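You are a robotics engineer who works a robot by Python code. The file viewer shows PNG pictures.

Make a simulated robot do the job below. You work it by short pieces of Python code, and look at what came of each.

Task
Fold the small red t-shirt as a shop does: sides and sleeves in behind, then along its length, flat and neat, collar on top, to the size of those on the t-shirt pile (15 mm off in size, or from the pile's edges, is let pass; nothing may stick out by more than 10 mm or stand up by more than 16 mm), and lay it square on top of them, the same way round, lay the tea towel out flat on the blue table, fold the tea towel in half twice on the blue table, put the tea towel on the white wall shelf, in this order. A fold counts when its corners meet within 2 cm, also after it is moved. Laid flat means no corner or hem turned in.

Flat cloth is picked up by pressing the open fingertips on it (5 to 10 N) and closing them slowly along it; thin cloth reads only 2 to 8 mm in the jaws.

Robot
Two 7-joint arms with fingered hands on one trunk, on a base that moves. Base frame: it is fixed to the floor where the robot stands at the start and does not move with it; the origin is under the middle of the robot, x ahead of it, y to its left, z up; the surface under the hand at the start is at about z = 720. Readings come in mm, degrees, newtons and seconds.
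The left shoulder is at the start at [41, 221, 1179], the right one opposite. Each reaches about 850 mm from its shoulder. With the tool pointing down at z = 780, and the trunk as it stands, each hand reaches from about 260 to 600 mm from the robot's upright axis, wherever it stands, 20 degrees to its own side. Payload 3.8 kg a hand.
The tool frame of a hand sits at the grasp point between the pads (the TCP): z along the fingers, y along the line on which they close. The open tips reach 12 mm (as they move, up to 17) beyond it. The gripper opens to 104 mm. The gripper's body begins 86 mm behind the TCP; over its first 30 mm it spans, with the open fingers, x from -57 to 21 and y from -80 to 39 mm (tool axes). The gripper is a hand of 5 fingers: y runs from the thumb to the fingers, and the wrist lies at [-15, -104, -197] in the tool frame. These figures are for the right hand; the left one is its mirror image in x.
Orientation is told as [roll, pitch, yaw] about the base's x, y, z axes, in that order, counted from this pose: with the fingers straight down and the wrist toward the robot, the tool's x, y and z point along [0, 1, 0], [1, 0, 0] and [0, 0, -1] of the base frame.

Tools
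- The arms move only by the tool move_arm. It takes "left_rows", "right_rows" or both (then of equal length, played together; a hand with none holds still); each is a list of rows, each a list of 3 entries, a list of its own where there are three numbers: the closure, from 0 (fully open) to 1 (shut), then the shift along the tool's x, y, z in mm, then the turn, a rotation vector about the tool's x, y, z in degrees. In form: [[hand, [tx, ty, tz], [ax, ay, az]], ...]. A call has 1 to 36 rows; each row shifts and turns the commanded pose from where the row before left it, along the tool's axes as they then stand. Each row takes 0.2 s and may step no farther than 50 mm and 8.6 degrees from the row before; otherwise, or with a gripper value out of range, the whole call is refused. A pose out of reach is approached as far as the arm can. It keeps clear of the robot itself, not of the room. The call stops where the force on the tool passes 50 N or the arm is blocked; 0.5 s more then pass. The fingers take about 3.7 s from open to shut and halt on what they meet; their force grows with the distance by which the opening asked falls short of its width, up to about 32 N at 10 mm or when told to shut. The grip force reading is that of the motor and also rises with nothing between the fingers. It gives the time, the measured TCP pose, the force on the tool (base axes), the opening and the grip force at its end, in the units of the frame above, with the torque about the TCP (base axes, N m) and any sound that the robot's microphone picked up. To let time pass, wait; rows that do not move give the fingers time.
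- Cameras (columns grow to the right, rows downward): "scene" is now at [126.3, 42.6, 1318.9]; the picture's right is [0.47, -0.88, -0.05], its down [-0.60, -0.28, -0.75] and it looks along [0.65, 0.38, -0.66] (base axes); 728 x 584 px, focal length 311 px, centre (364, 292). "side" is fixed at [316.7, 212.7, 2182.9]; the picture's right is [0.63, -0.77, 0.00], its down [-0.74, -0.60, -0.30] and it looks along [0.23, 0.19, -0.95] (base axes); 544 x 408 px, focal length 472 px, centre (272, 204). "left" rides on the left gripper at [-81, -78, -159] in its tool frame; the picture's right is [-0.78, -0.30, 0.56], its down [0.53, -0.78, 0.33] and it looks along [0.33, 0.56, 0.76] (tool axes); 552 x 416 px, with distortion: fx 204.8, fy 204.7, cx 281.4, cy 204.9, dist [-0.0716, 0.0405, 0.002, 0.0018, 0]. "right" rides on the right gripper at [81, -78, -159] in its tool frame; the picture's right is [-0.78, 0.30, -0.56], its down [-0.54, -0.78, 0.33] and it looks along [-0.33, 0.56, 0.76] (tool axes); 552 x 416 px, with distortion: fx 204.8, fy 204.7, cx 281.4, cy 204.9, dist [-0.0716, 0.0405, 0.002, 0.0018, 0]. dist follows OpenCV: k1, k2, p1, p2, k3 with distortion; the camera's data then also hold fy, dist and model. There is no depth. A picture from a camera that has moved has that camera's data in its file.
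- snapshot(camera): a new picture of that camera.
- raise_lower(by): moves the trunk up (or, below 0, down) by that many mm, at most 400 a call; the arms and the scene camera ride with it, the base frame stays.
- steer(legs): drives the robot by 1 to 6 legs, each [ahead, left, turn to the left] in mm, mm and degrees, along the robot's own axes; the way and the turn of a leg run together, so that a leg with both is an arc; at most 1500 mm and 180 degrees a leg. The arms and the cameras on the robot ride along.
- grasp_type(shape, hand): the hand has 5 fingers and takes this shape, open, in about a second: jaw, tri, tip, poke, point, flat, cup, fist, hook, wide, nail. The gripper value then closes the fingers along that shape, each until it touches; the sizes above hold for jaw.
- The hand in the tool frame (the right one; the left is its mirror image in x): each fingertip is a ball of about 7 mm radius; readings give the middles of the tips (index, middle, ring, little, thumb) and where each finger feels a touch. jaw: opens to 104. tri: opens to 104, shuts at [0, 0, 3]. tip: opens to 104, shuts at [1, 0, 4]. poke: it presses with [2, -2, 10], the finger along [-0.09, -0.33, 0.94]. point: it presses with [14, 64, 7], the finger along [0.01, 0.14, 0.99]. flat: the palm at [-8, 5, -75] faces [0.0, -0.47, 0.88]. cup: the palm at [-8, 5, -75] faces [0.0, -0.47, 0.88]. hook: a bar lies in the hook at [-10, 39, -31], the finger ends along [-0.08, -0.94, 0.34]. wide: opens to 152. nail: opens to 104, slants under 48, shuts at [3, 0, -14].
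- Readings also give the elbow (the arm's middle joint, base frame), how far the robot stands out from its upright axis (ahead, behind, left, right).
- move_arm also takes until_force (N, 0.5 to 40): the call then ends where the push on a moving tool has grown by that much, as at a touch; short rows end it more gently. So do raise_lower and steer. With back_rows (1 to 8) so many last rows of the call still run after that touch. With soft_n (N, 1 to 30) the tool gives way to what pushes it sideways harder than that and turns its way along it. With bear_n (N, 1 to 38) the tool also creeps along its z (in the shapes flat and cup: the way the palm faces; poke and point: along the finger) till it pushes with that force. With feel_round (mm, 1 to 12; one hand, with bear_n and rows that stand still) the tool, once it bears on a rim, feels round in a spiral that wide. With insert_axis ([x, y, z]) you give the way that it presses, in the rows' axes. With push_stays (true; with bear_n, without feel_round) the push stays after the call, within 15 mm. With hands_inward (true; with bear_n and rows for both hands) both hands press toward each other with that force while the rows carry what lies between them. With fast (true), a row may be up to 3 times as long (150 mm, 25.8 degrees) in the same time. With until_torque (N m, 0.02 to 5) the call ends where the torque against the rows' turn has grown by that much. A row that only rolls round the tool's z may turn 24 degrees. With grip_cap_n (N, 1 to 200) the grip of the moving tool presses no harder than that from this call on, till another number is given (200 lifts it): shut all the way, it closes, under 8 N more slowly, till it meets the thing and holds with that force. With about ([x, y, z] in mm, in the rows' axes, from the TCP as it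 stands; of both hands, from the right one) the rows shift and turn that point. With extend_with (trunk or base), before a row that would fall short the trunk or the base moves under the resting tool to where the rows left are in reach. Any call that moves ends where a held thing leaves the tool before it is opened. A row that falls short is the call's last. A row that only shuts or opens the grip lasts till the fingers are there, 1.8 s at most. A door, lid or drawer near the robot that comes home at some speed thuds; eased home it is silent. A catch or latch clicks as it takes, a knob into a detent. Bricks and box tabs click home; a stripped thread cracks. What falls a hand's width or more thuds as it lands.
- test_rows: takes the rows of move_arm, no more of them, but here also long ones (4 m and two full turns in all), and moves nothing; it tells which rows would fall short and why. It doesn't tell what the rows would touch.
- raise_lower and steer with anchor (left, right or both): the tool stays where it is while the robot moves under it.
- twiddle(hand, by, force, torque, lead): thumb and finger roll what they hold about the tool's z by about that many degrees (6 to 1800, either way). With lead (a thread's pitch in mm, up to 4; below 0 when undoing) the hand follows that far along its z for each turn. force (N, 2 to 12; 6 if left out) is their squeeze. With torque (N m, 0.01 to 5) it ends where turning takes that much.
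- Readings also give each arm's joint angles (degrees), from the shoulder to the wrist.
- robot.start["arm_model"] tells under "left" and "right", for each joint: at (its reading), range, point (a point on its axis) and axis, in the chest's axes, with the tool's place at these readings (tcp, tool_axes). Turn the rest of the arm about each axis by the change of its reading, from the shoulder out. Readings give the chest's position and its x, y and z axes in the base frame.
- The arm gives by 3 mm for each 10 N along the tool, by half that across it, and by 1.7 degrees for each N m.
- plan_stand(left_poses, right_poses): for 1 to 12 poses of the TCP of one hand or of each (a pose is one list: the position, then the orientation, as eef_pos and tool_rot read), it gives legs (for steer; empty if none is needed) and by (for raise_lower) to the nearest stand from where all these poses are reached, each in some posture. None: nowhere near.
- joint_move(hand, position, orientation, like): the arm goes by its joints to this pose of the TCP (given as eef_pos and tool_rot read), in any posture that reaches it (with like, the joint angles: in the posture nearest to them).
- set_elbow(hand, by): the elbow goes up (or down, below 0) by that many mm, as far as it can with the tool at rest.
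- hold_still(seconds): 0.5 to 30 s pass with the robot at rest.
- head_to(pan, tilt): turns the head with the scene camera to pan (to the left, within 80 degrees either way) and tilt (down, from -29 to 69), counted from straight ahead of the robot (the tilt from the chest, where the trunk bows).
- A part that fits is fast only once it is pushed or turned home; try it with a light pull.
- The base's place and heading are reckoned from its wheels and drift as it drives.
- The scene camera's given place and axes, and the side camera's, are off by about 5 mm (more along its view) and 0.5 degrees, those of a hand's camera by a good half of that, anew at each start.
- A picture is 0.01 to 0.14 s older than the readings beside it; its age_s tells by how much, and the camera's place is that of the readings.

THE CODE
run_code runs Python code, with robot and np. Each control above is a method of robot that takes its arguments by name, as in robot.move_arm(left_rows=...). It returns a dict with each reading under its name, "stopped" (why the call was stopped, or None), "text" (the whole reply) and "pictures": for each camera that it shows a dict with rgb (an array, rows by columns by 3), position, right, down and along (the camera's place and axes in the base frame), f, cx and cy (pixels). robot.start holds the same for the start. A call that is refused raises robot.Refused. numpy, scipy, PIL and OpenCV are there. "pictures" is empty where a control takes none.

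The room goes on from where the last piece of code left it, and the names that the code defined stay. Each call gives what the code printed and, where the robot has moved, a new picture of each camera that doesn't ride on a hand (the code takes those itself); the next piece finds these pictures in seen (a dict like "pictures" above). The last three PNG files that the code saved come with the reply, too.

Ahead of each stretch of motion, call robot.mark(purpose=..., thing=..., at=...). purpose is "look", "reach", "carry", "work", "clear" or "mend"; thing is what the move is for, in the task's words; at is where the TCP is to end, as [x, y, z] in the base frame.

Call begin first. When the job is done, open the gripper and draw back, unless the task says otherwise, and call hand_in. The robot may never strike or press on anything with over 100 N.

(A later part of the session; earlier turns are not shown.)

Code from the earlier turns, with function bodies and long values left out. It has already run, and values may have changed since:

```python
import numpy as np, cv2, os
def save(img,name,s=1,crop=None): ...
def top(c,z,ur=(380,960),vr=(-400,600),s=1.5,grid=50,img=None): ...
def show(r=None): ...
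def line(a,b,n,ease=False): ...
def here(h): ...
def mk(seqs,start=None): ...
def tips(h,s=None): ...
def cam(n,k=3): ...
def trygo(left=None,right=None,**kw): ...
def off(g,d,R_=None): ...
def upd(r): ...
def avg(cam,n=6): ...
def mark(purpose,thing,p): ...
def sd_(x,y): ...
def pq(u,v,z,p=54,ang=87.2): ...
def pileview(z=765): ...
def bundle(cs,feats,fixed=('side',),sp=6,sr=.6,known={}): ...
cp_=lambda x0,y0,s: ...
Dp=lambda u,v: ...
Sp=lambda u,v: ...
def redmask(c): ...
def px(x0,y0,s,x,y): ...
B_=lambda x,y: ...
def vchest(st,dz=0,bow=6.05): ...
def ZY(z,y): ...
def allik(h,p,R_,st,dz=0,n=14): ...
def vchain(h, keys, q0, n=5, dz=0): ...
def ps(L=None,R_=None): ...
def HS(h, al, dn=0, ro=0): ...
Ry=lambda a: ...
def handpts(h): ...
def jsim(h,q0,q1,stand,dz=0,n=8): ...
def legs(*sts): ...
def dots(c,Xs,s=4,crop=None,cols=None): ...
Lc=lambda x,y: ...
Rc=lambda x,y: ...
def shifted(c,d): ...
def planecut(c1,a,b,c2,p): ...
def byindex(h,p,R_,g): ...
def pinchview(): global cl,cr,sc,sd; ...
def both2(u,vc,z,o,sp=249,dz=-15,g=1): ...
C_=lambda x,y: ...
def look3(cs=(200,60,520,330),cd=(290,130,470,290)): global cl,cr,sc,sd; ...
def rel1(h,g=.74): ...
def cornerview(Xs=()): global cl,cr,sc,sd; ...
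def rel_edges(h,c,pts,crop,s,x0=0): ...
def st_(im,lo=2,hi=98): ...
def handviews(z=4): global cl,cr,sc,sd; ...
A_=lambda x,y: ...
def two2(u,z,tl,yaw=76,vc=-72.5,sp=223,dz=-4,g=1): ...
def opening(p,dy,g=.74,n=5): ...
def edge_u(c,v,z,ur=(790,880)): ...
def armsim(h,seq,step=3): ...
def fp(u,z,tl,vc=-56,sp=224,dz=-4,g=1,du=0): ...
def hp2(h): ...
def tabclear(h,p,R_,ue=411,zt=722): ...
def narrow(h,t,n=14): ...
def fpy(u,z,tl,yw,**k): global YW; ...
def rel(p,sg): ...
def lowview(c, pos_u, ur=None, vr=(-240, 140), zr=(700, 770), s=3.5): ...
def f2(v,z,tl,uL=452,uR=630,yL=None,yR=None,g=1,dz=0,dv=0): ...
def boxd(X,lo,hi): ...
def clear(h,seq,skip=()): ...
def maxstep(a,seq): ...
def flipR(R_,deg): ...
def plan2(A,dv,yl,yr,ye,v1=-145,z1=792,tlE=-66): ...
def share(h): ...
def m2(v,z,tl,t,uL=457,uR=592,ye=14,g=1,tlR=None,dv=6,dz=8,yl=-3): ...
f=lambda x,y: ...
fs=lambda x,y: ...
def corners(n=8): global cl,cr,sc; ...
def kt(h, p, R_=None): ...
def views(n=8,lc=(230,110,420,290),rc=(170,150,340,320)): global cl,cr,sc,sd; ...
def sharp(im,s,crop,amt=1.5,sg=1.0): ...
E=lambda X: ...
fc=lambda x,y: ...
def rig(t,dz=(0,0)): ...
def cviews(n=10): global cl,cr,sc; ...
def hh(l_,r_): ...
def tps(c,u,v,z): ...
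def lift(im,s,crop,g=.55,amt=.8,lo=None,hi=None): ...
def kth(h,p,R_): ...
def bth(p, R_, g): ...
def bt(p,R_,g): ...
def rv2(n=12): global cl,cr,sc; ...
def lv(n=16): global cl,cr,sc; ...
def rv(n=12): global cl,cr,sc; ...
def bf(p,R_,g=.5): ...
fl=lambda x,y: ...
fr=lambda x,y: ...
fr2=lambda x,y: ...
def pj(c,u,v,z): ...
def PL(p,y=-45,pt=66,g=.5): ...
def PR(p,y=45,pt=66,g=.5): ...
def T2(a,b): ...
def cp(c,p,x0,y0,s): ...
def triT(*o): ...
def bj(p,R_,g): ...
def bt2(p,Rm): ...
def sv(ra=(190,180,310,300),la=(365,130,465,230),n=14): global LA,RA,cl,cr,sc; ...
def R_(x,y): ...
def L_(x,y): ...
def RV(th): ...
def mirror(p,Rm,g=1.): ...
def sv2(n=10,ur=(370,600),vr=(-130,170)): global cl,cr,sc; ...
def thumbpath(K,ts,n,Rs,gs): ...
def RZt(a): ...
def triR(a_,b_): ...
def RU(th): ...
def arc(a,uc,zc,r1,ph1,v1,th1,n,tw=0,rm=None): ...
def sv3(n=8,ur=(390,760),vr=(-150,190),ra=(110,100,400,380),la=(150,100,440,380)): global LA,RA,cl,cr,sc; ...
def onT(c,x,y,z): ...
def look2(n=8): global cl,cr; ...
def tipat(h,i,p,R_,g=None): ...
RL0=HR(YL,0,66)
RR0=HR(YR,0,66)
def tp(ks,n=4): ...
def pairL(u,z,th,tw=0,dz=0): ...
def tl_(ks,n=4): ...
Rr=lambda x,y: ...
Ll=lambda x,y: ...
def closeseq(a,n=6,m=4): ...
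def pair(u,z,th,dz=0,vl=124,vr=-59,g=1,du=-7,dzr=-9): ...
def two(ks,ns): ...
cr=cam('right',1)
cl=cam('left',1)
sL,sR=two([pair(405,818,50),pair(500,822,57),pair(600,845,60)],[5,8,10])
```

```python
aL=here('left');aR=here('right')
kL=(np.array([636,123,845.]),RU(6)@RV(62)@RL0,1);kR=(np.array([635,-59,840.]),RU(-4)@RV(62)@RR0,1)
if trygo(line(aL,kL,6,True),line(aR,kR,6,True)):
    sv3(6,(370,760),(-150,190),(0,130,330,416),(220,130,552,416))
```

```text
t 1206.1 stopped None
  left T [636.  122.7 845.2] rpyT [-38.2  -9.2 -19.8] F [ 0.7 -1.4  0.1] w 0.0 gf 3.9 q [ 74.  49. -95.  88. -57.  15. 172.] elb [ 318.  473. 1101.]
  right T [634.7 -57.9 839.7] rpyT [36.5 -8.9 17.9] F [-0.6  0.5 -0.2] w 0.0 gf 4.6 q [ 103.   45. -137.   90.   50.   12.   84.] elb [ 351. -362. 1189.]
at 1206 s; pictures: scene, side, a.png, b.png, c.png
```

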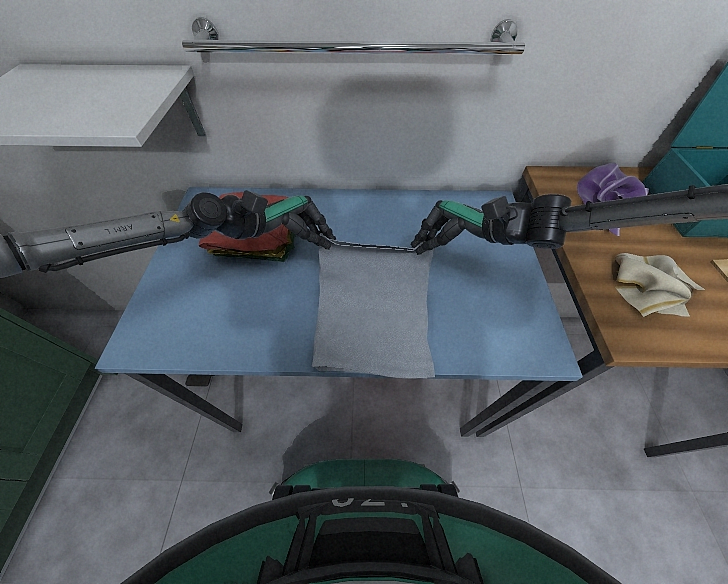

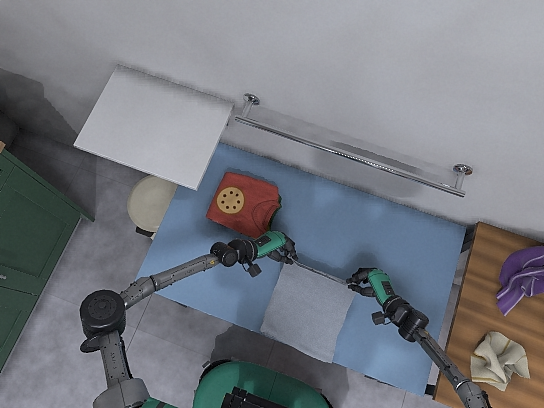

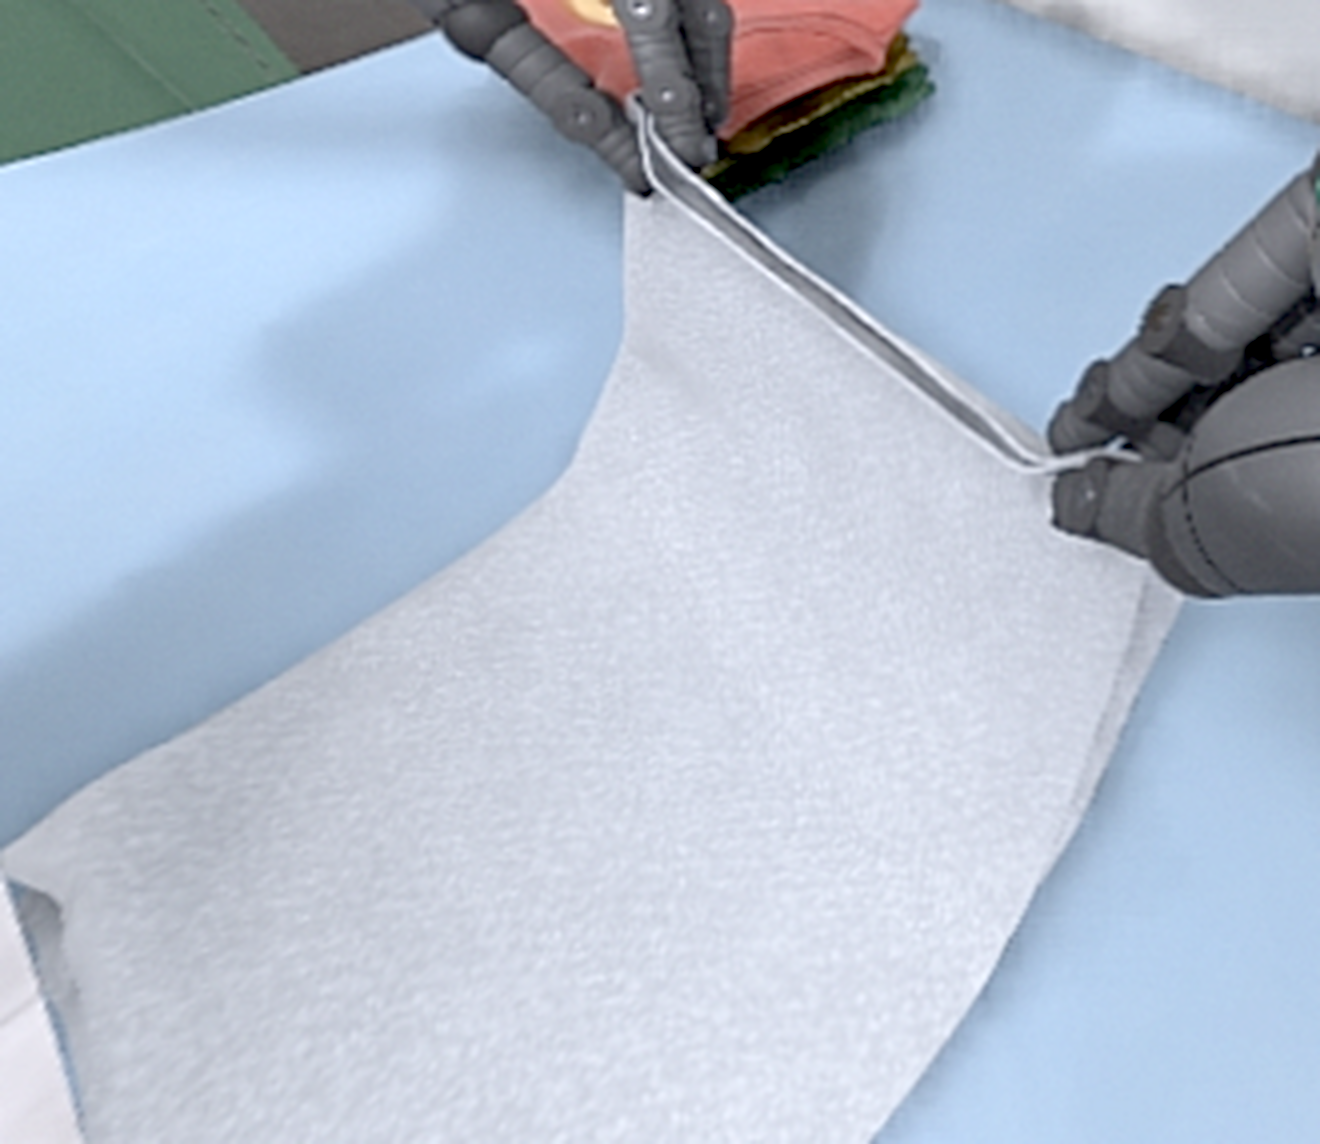

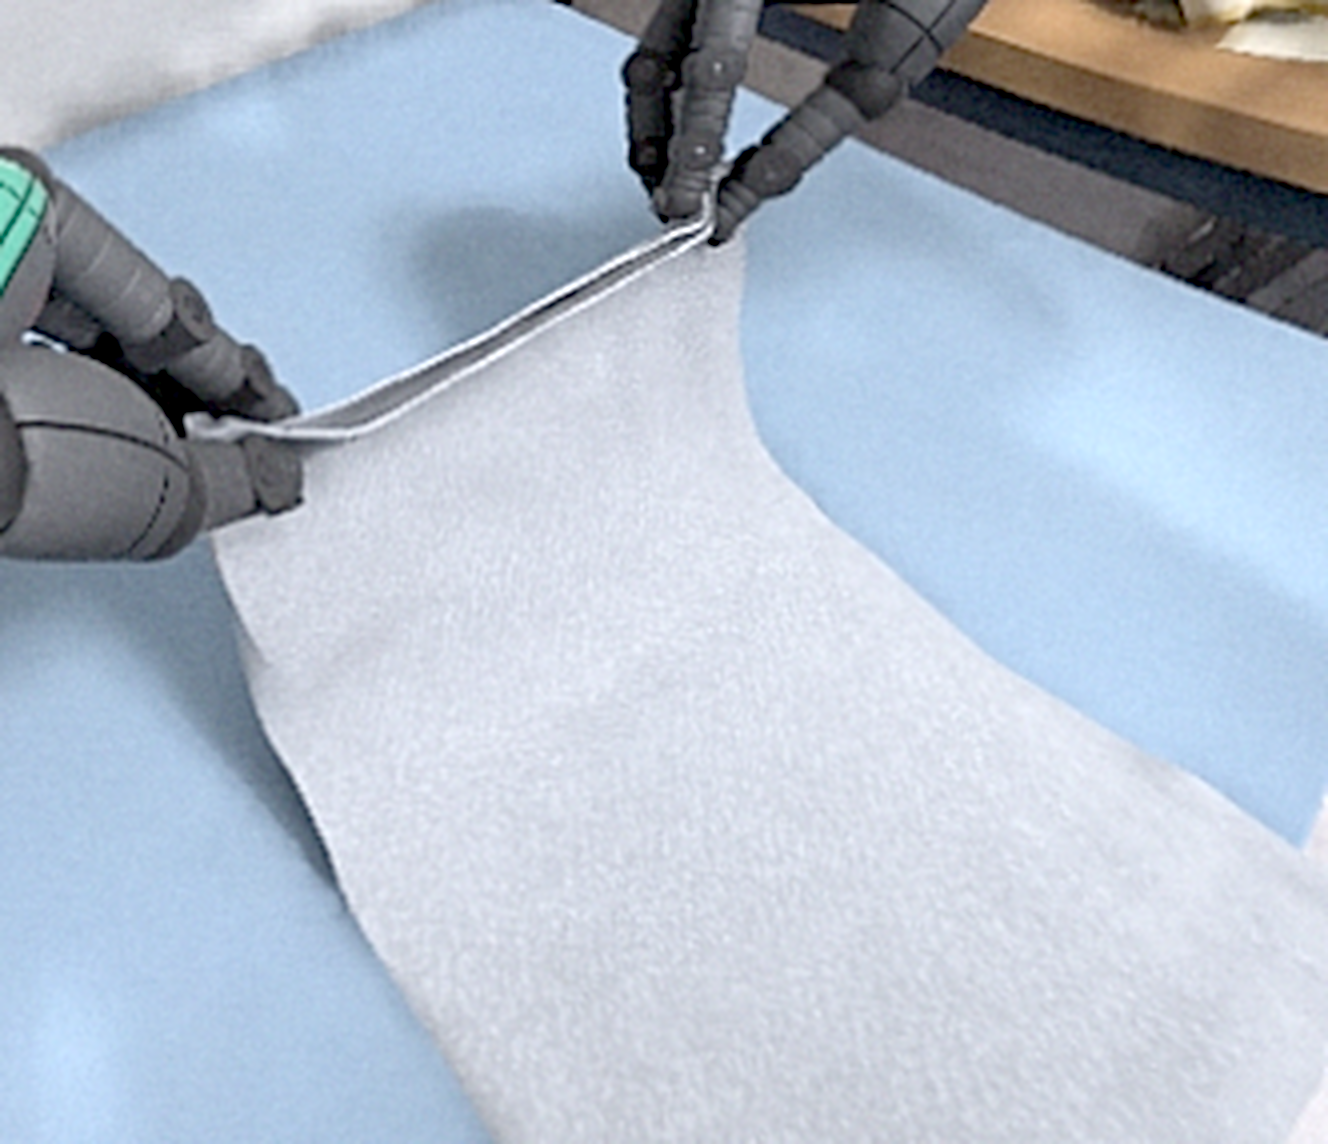

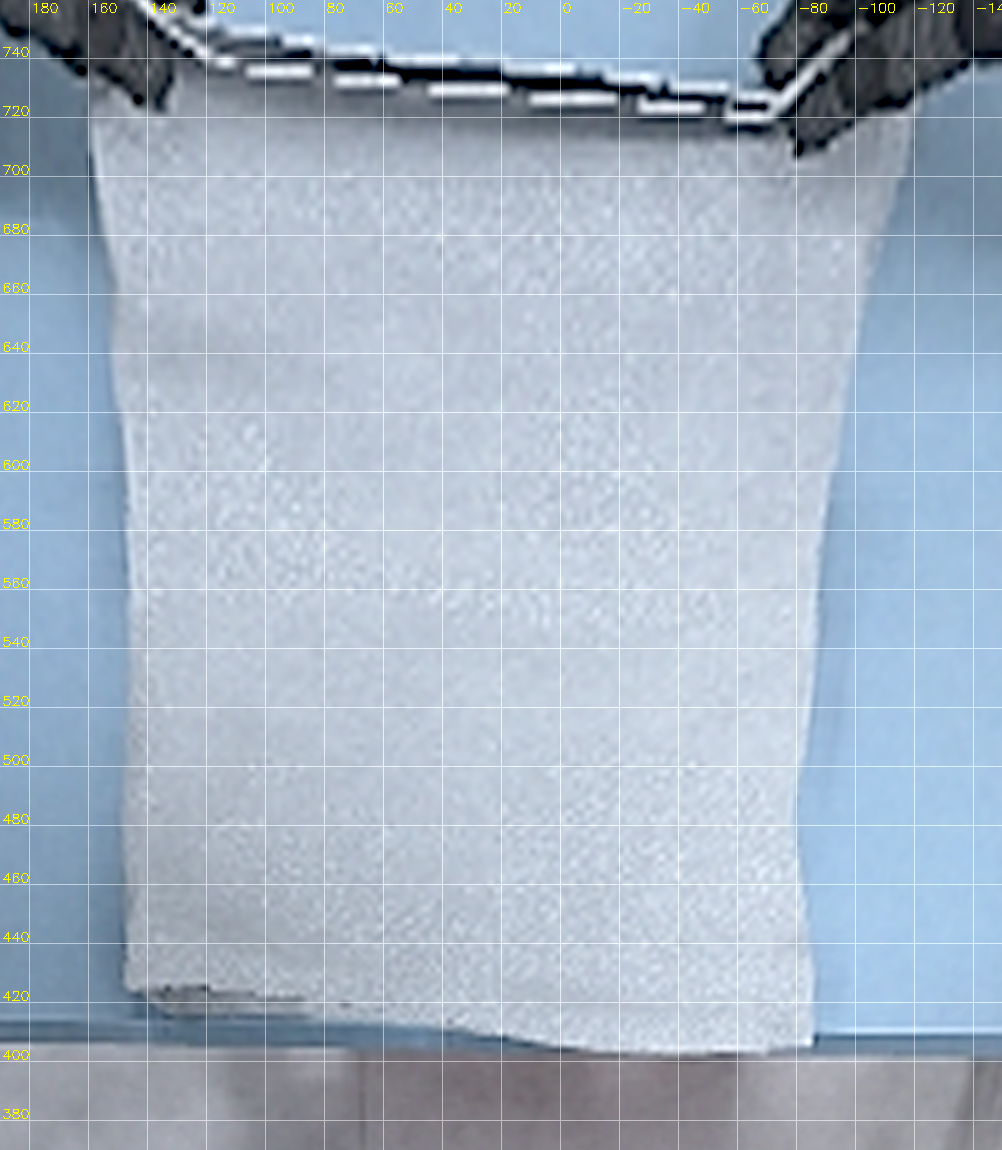

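```python
sc=cam('scene',40);cl=avg('left',24);cr=avg('right',24)
def st(im,lo=None,hi=None):
    g=im.astype(np.float32);m=g.mean(2);lo=np.percentile(m,30) if lo is None else lo;hi=np.percentile(m,99.5) if hi is None else hi
    return np.clip((g-lo)/(hi-lo)*255,0,255).astype(np.uint8)
im=top(sc,724,(385,520),(-110,170),4.2,0);im2=top(cl,724,(385,520),(-110,170),4.2,0);im3=top(cr,720,(385,520),(-110,170),4.2,0)
save(np.vstack([st(im),st(im2)]),'a.png');save(st(im3),'b.png')
save(st(cv2.resize(sc['rgb'][345:390,300:450],None,fx=8,fy=8,interpolation=cv2.INTER_CUBIC)),'c.png')
```

```text
at 1206 s; pictures: a.png, b.png, c.png
```

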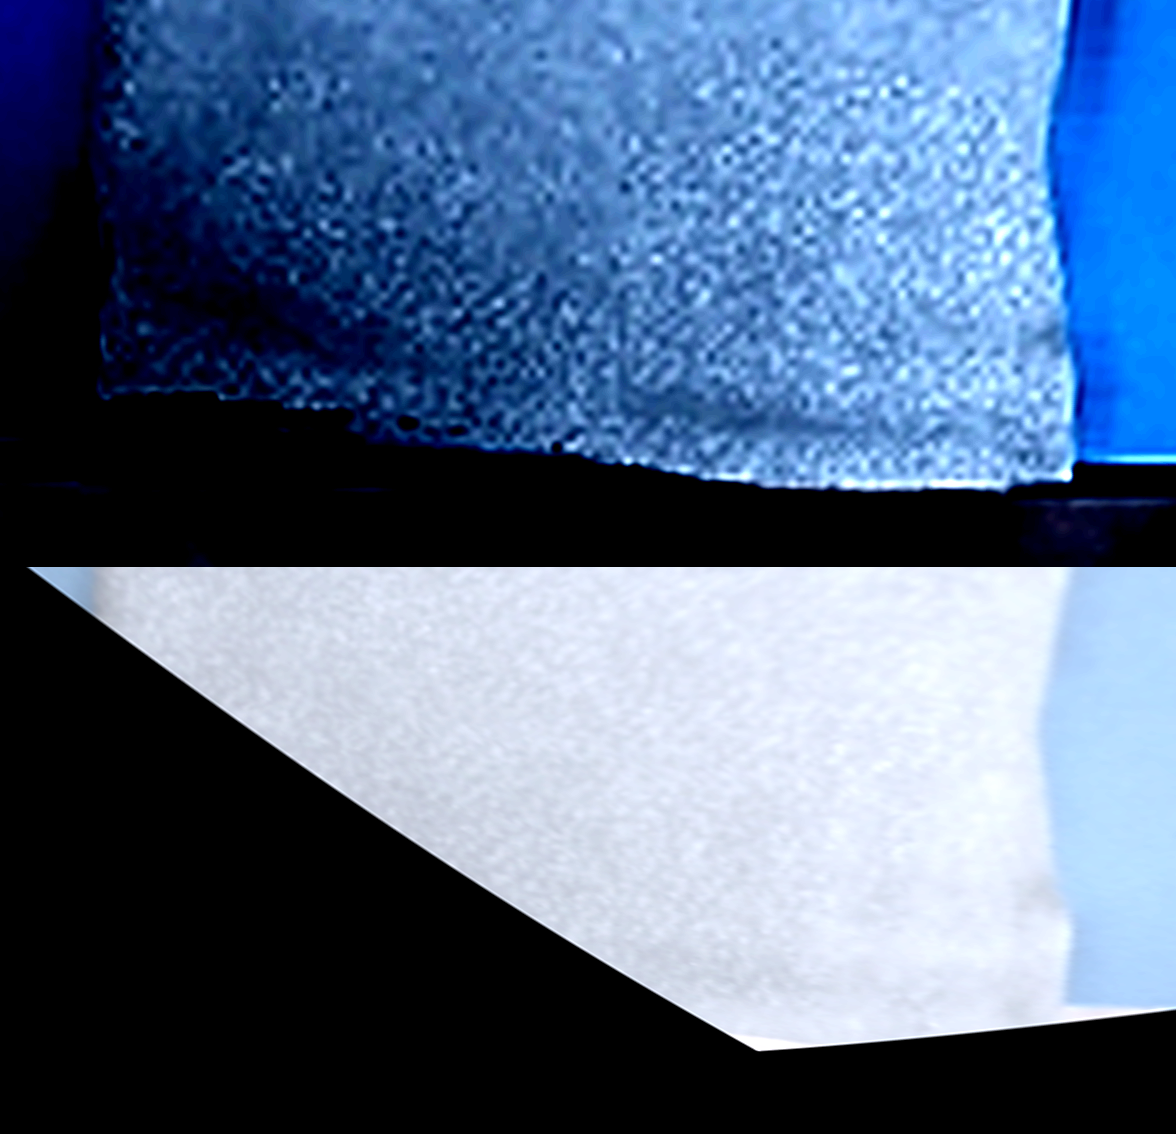

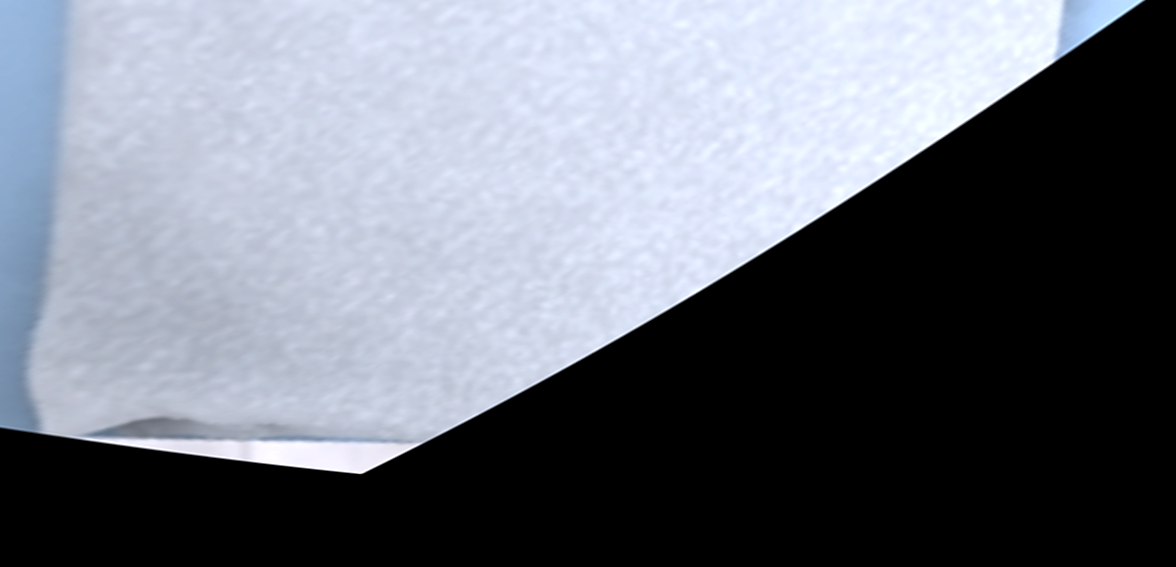

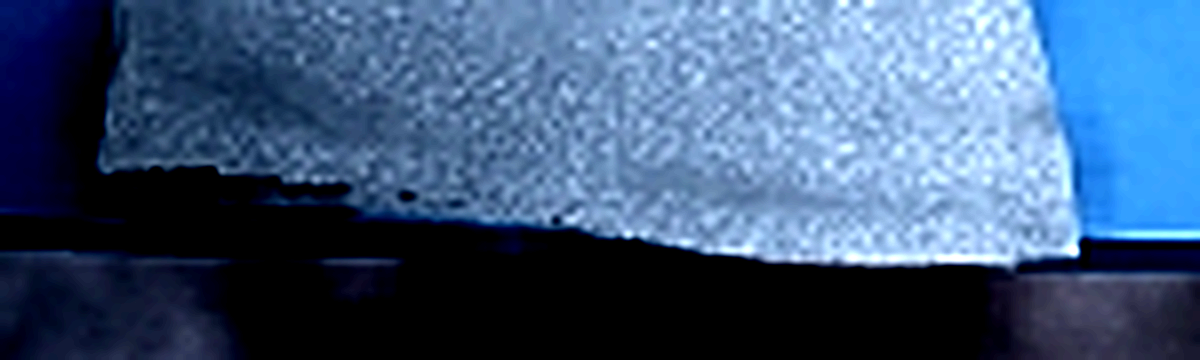

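```python
aL=here('left');aR=here('right')
kL=off(aL,(1,1,0));kR=off(aR,(12,1,0))
trygo(line(aL,kL,4,True),line(aR,kR,4,True))
sc=cam('scene',24);im=top(sc,724,(385,600),(-120,180),3.9,10);save(lift(im,1,(0,0,im.shape[1],im.shape[0]),.8,0),'c.png')
ks=[pair(600,850,56,du=0,dzr=-5),pair(555,850,48,du=-2,dzr=-6),pair(500,832,32,du=-4,dzr=-7),pair(462,798,16,du=-6,dzr=-8),pair(444,768,6,du=-8)]
sL,sR=two(ks,[4,4,5,4,4]);print(maxstep(here('left'),sL),maxstep(here('right'),sR))
print(robot.test_rows(**mk({'left':sL,'right':sR}))['text'][:500])
```

```text
t 1207.5 stopped None
  left T [636.9 123.6 845.4] rpyT [-38.2  -9.2 -19.8] F [ 0.6 -1.2  0.4] w 0.0 gf 4.3 q [  77.   48. -100.   88.  -50.   14.  167.] elb [ 323.  471. 1111.]
  right T [646.1 -57.4 839.4] rpyT [36.5 -8.9 18. ] F [-0.3  0.5  0.4] w 0.0 gf 3.9 q [ 102.   43. -136.   87.   45.   13.   90.] elb [ 356. -355. 1186.]
(np.float64(13.8), np.float64(4.0)) (np.float64(14.3), np.float64(4.0))
every row is in reach
left fingertips at the last pose, as now bent (base frame): [[387.0, 260.0, 771.0], [394.0, 275.0, 767.0], [397.0, 293.0, 765.0], [396.0, 311.0, 772.0], [383.0, 268.0, 758.0]]
right fingertips at the last pose, as now bent (base frame): [[434.0, 102.0, 760.0], [451.0, 95.0, 759.0], [465.0, 85.0, 757.0], [474.0, 69.0, 764.0], [439.0, 95.0, 748.0]]
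at 1207 s; pictures: scene, side, c.png
```

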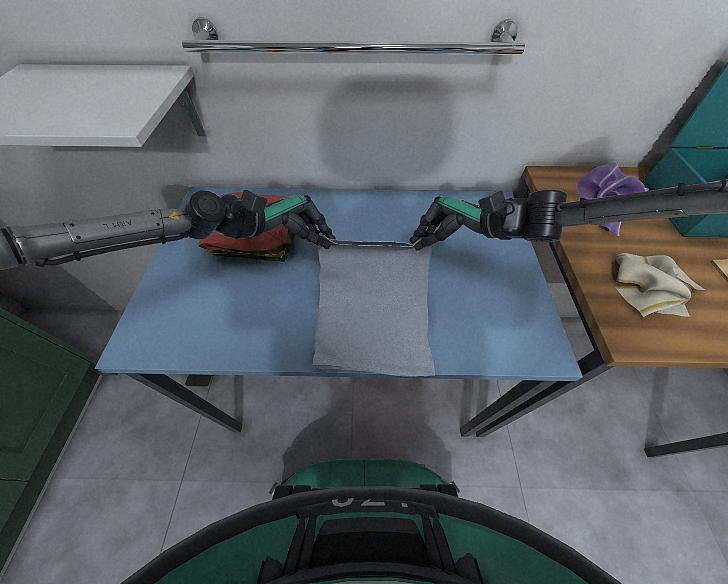

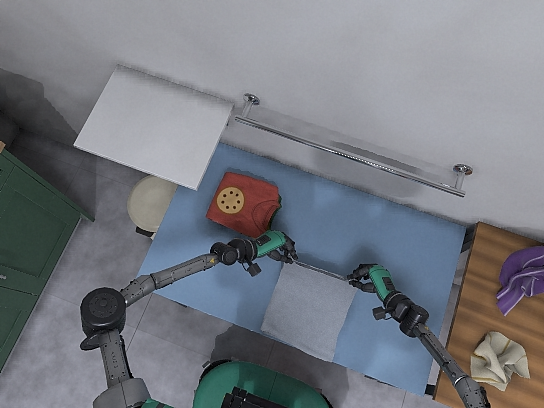

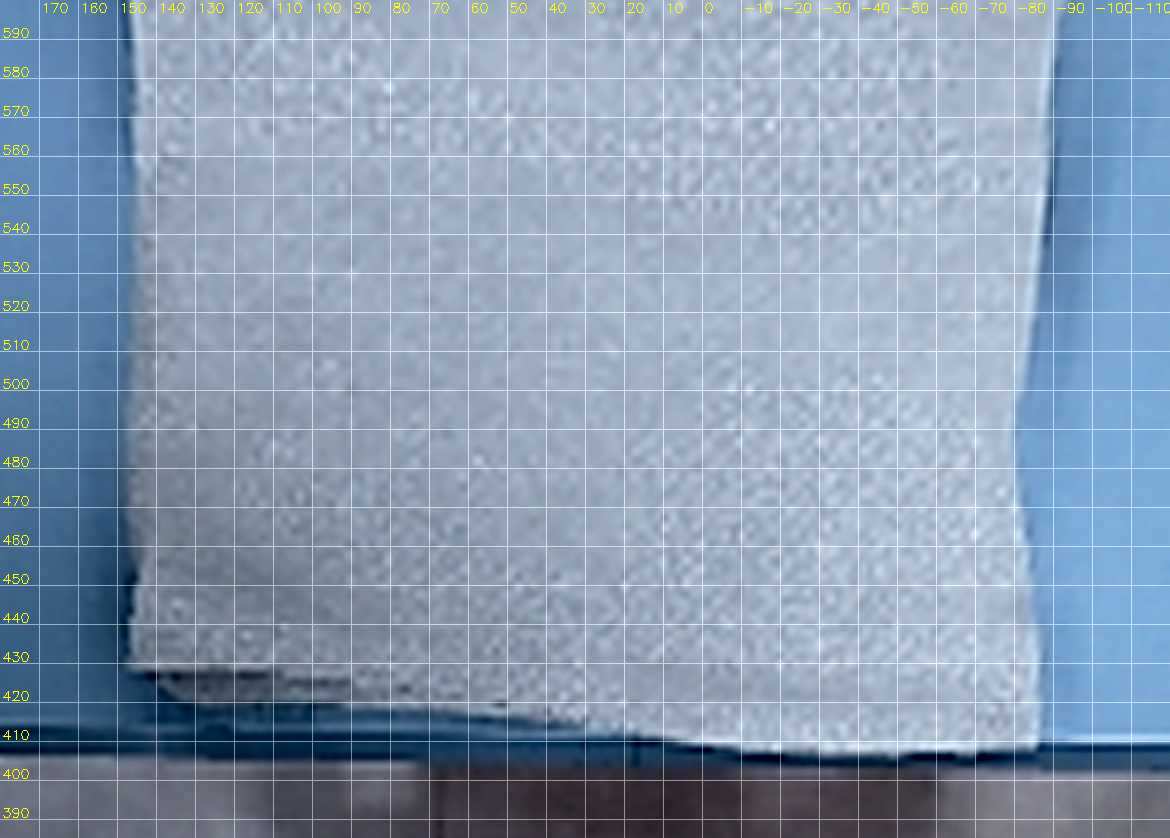

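```python
ks=[pair(604,848,56,du=-2,dzr=-5),pair(563,848,48,du=-10,dzr=-6),pair(508,832,32,du=-15,dzr=-7),pair(471,799,16,du=-18,dzr=-8),pair(451,768,6,du=-19)]
sL,sR=two(ks,[4,4,5,4,4]);print(maxstep(here('left'),sL),maxstep(here('right'),sR))
mark('work','tea towel',np.array([437,124,745]))
if trygo(sL,sR):
    sv2(12,(370,600),(-120,180))
```

```text
(np.float64(13.2), np.float64(4.0)) (np.float64(14.0), np.float64(4.0))
t 1212.2 stopped None
  left T [451.1 123.5 767.8] rpyT [ -9.5 -61.9 -41.1] F [ 0.9 -2.2  0.9] w 0.0 gf 3.8 q [-19.  17.  -9.  95. -42.  49.  54.] elb [ 29. 349. 918.]
  right T [432.7 -58.2 759.7] rpyT [  8.7 -61.5  38. ] F [-0.4  0.6  0.4] w 0.0 gf 3.1 q [ -5.  52. -48.  97.  29.  48.   4.] elb [ 110. -388.  986.]
at 1212 s; pictures: scene, side, a.png, b.png, c.png
```

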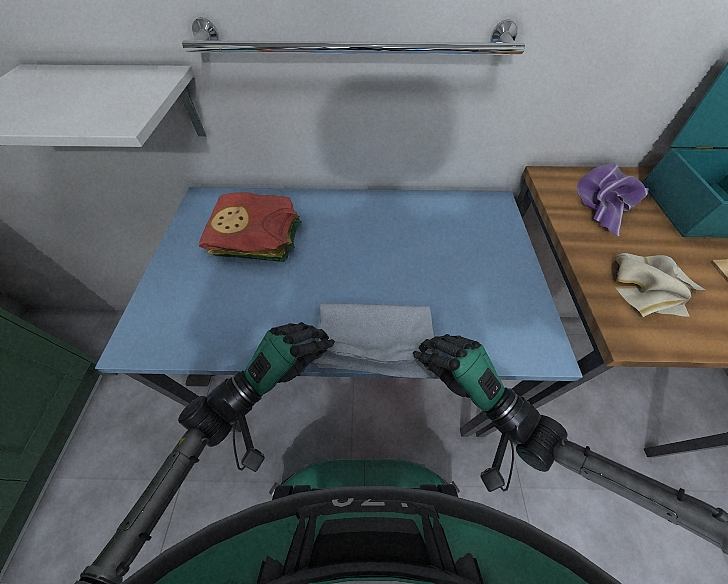

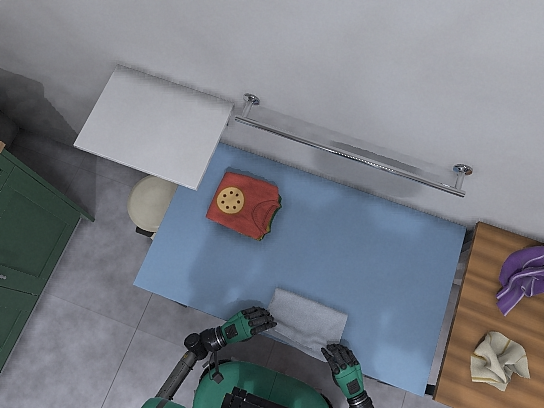

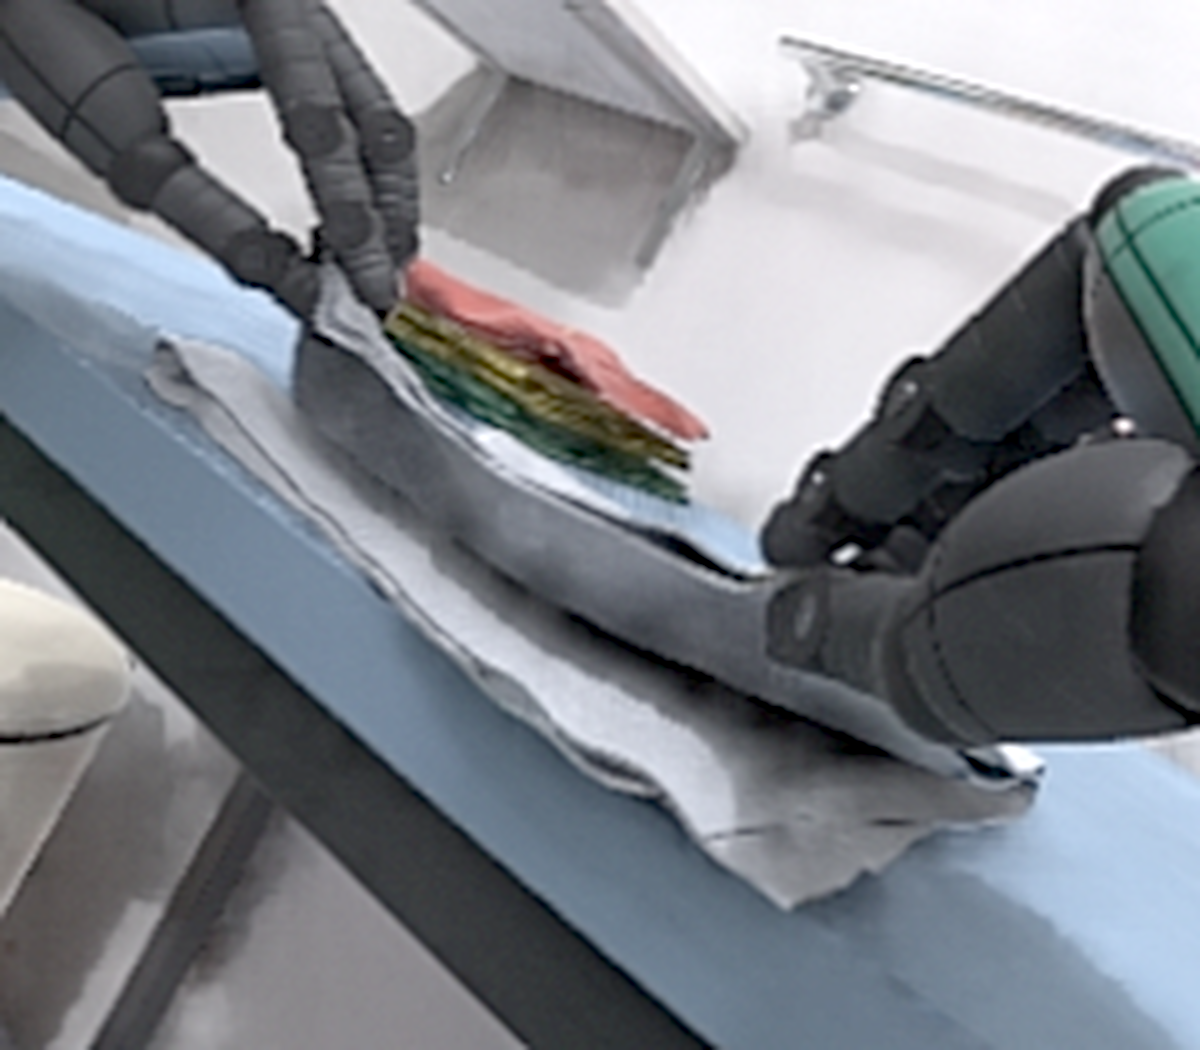

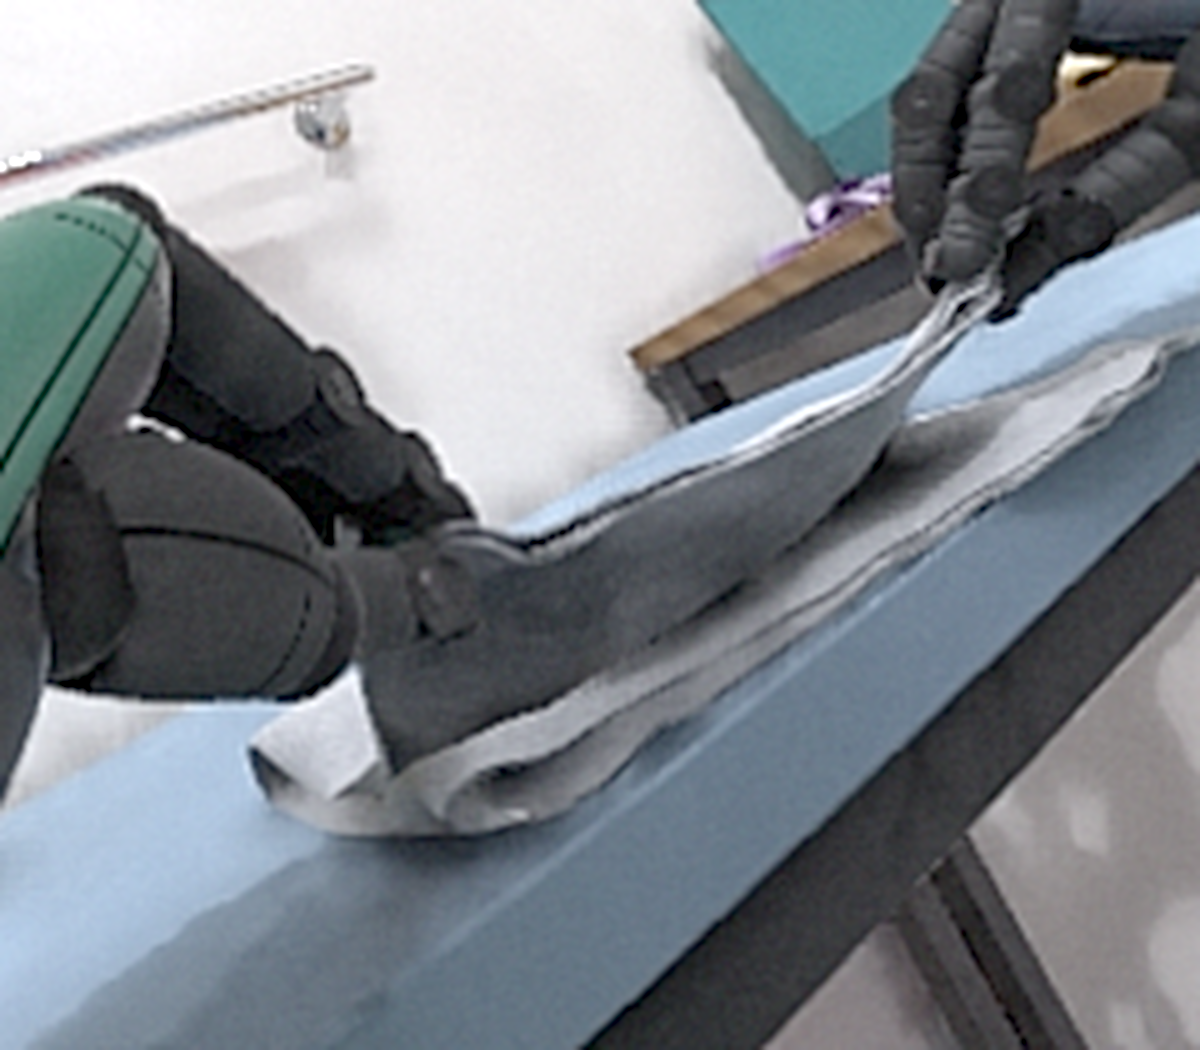

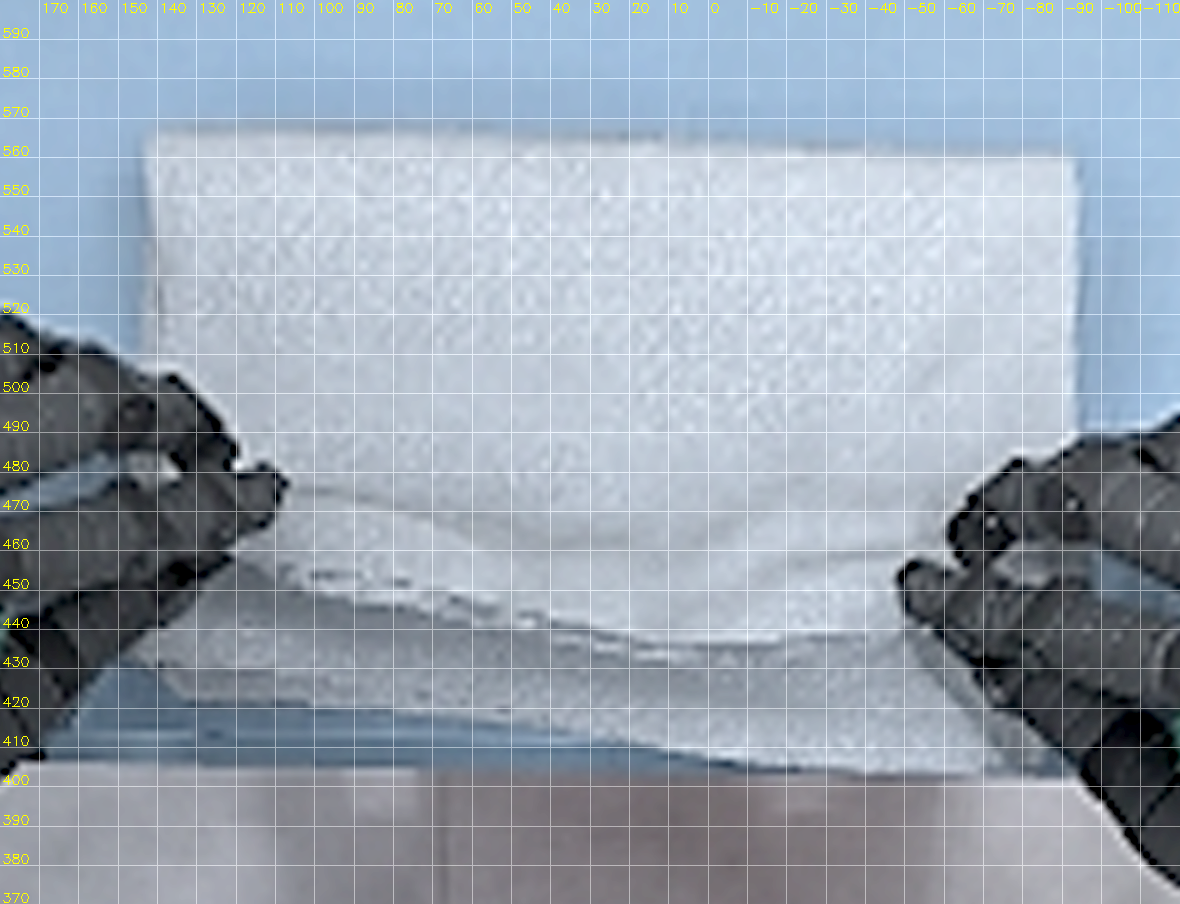

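```python
cr=avg('right',30);cl=avg('left',30);sc=cam('scene',30)
RA=(220,215,330,325);LA=(365,130,465,230)
save(lift(cr['rgb'],10,RA,.65,.7),'a.png');save(lift(cl['rgb'],11,LA,.65,.7),'b.png')
save(lift(sc['rgb'],14,(395,325,475,395),.65,.7),'c.png')
```

```text
at 1212 s; pictures: a.png, b.png, c.png
```

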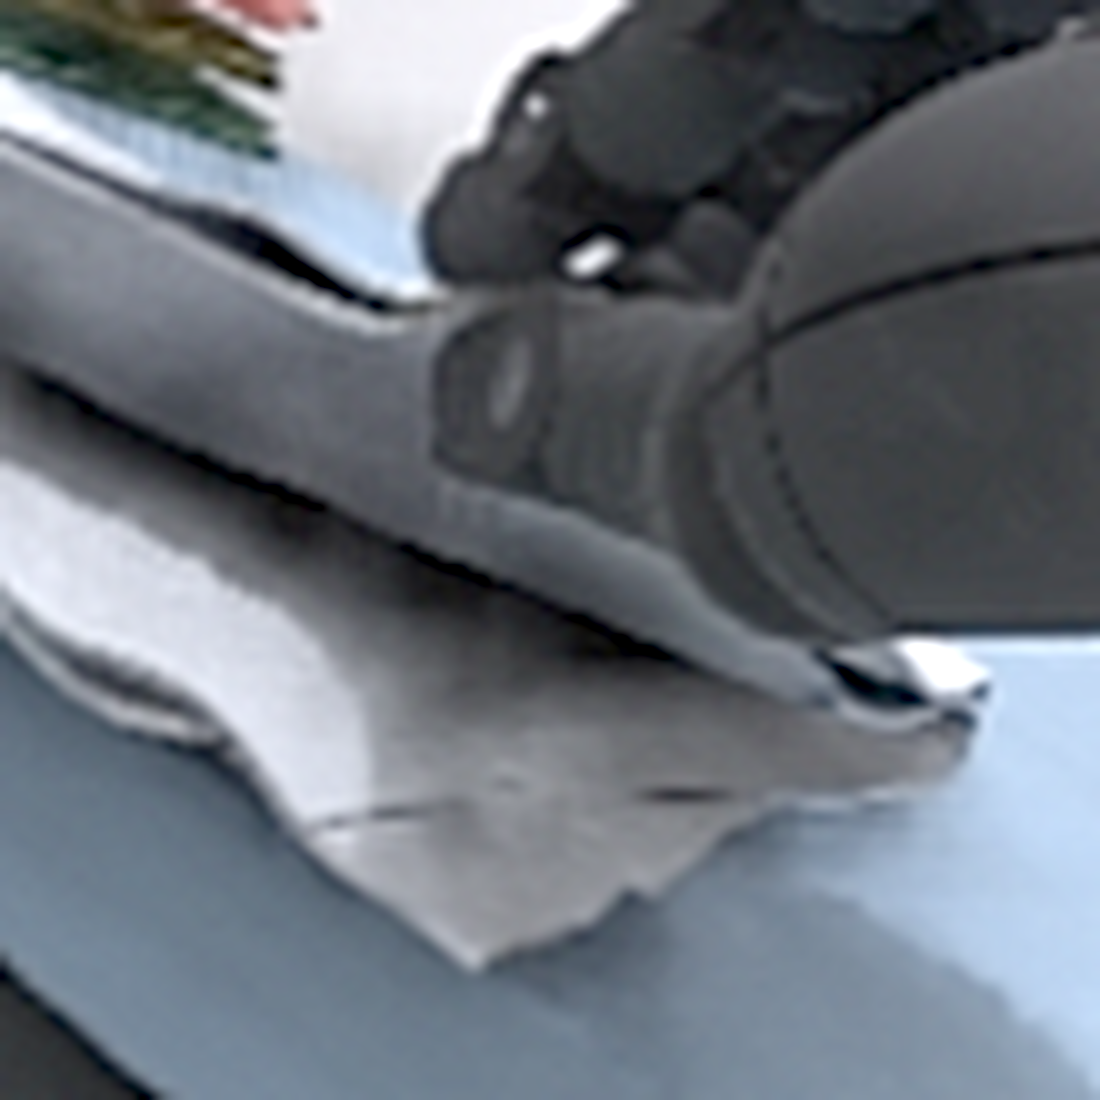

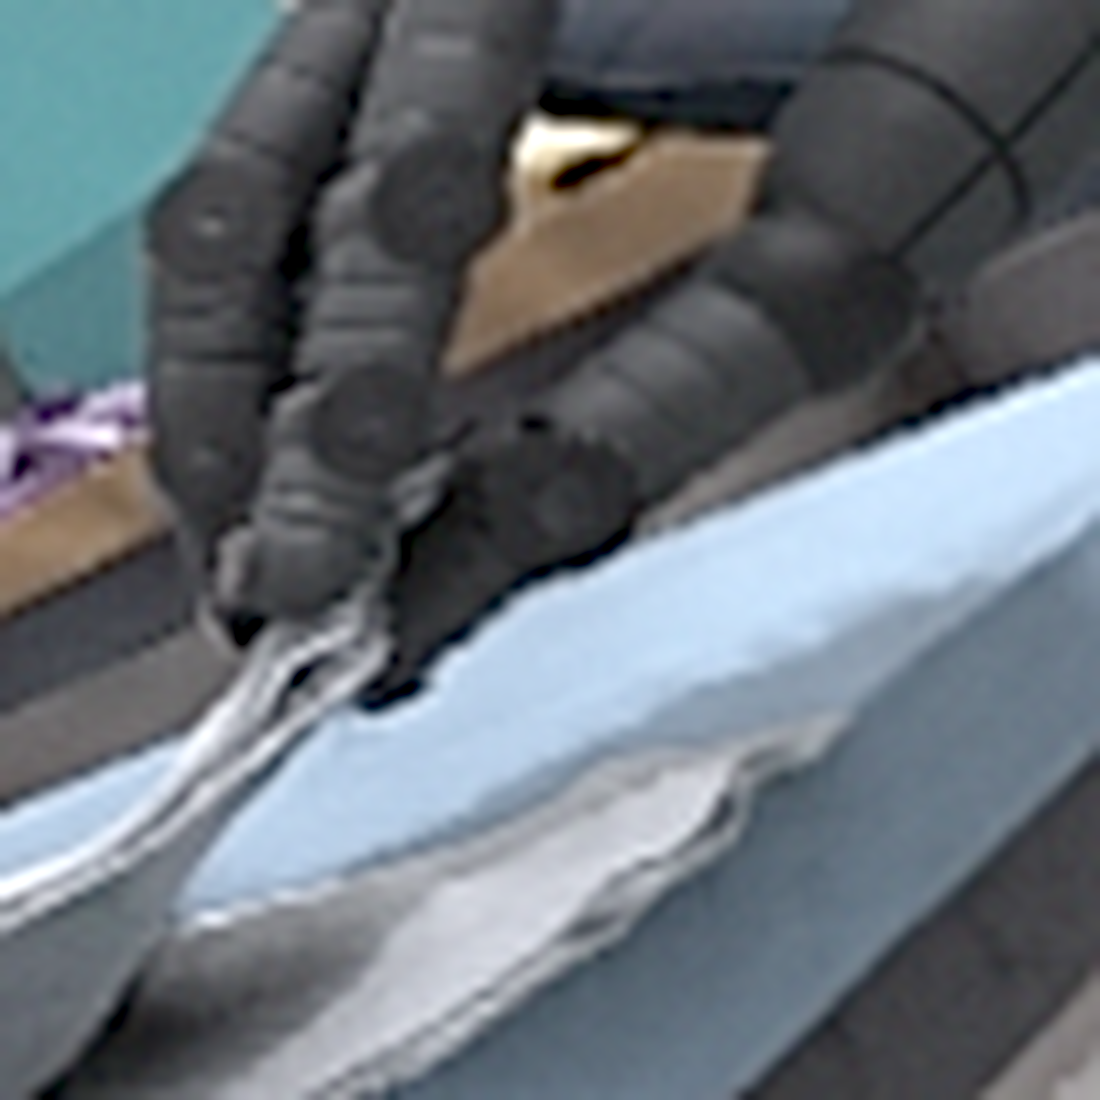

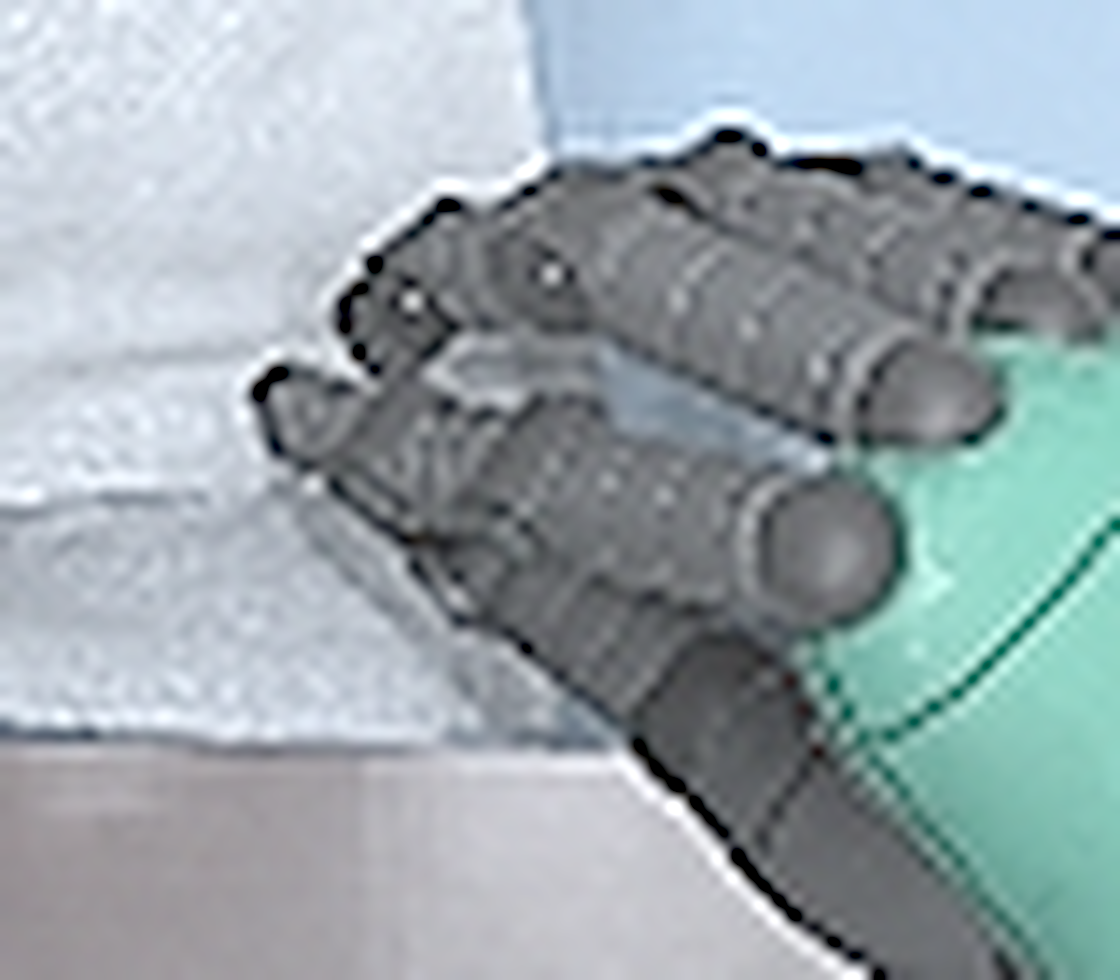

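```python
A2=triT(R_(305,832),L_(748,763));B1=triT(R_(478,968),L_(845,715));TH=triT(R_(497,372),L_(420,645))
print('A',A2,'B',B1,'thumb',TH,tips('right')[4].round(1),np.linalg.norm(A2[0]-B1[0]))
S_=lambda x,y:(sc,*px(395,325,14,x,y))
for z in (716,719,722): print(z,onT(*R_(305,832),z),onT(*R_(478,968),z))
for p in ((478,748),(560,742)): print(onT(*S_(*p),722))
print(cp(cr,tips('right')[4],220,215,10),cp(cl,tips('right')[4],365,130,11))
```

```text
A (array([412.4, -69. , 719.6]), [8.0, 8.0]) B (array([410.1, -87.3, 718.9]), [6.9, 6.9]) thumb (array([433.1, -55.8, 751.6]), [3.5, 3.5]) [432.1 -59.1 749.1] 18.457247898860754
716 [399.1 -73.  716. ] [398.4 -89.7 716. ]
719 [391.1 -76.1 719. ] [390.5 -91.9 719. ]
722 [383.2 -79.2 722. ] [382.6 -94.1 722. ]
[403.3 -74.6 722. ]
[404.2 -85.7 722. ]
(529, 380) (471, 676)
at 1212 s; pictures: none, as the robot has not moved
```

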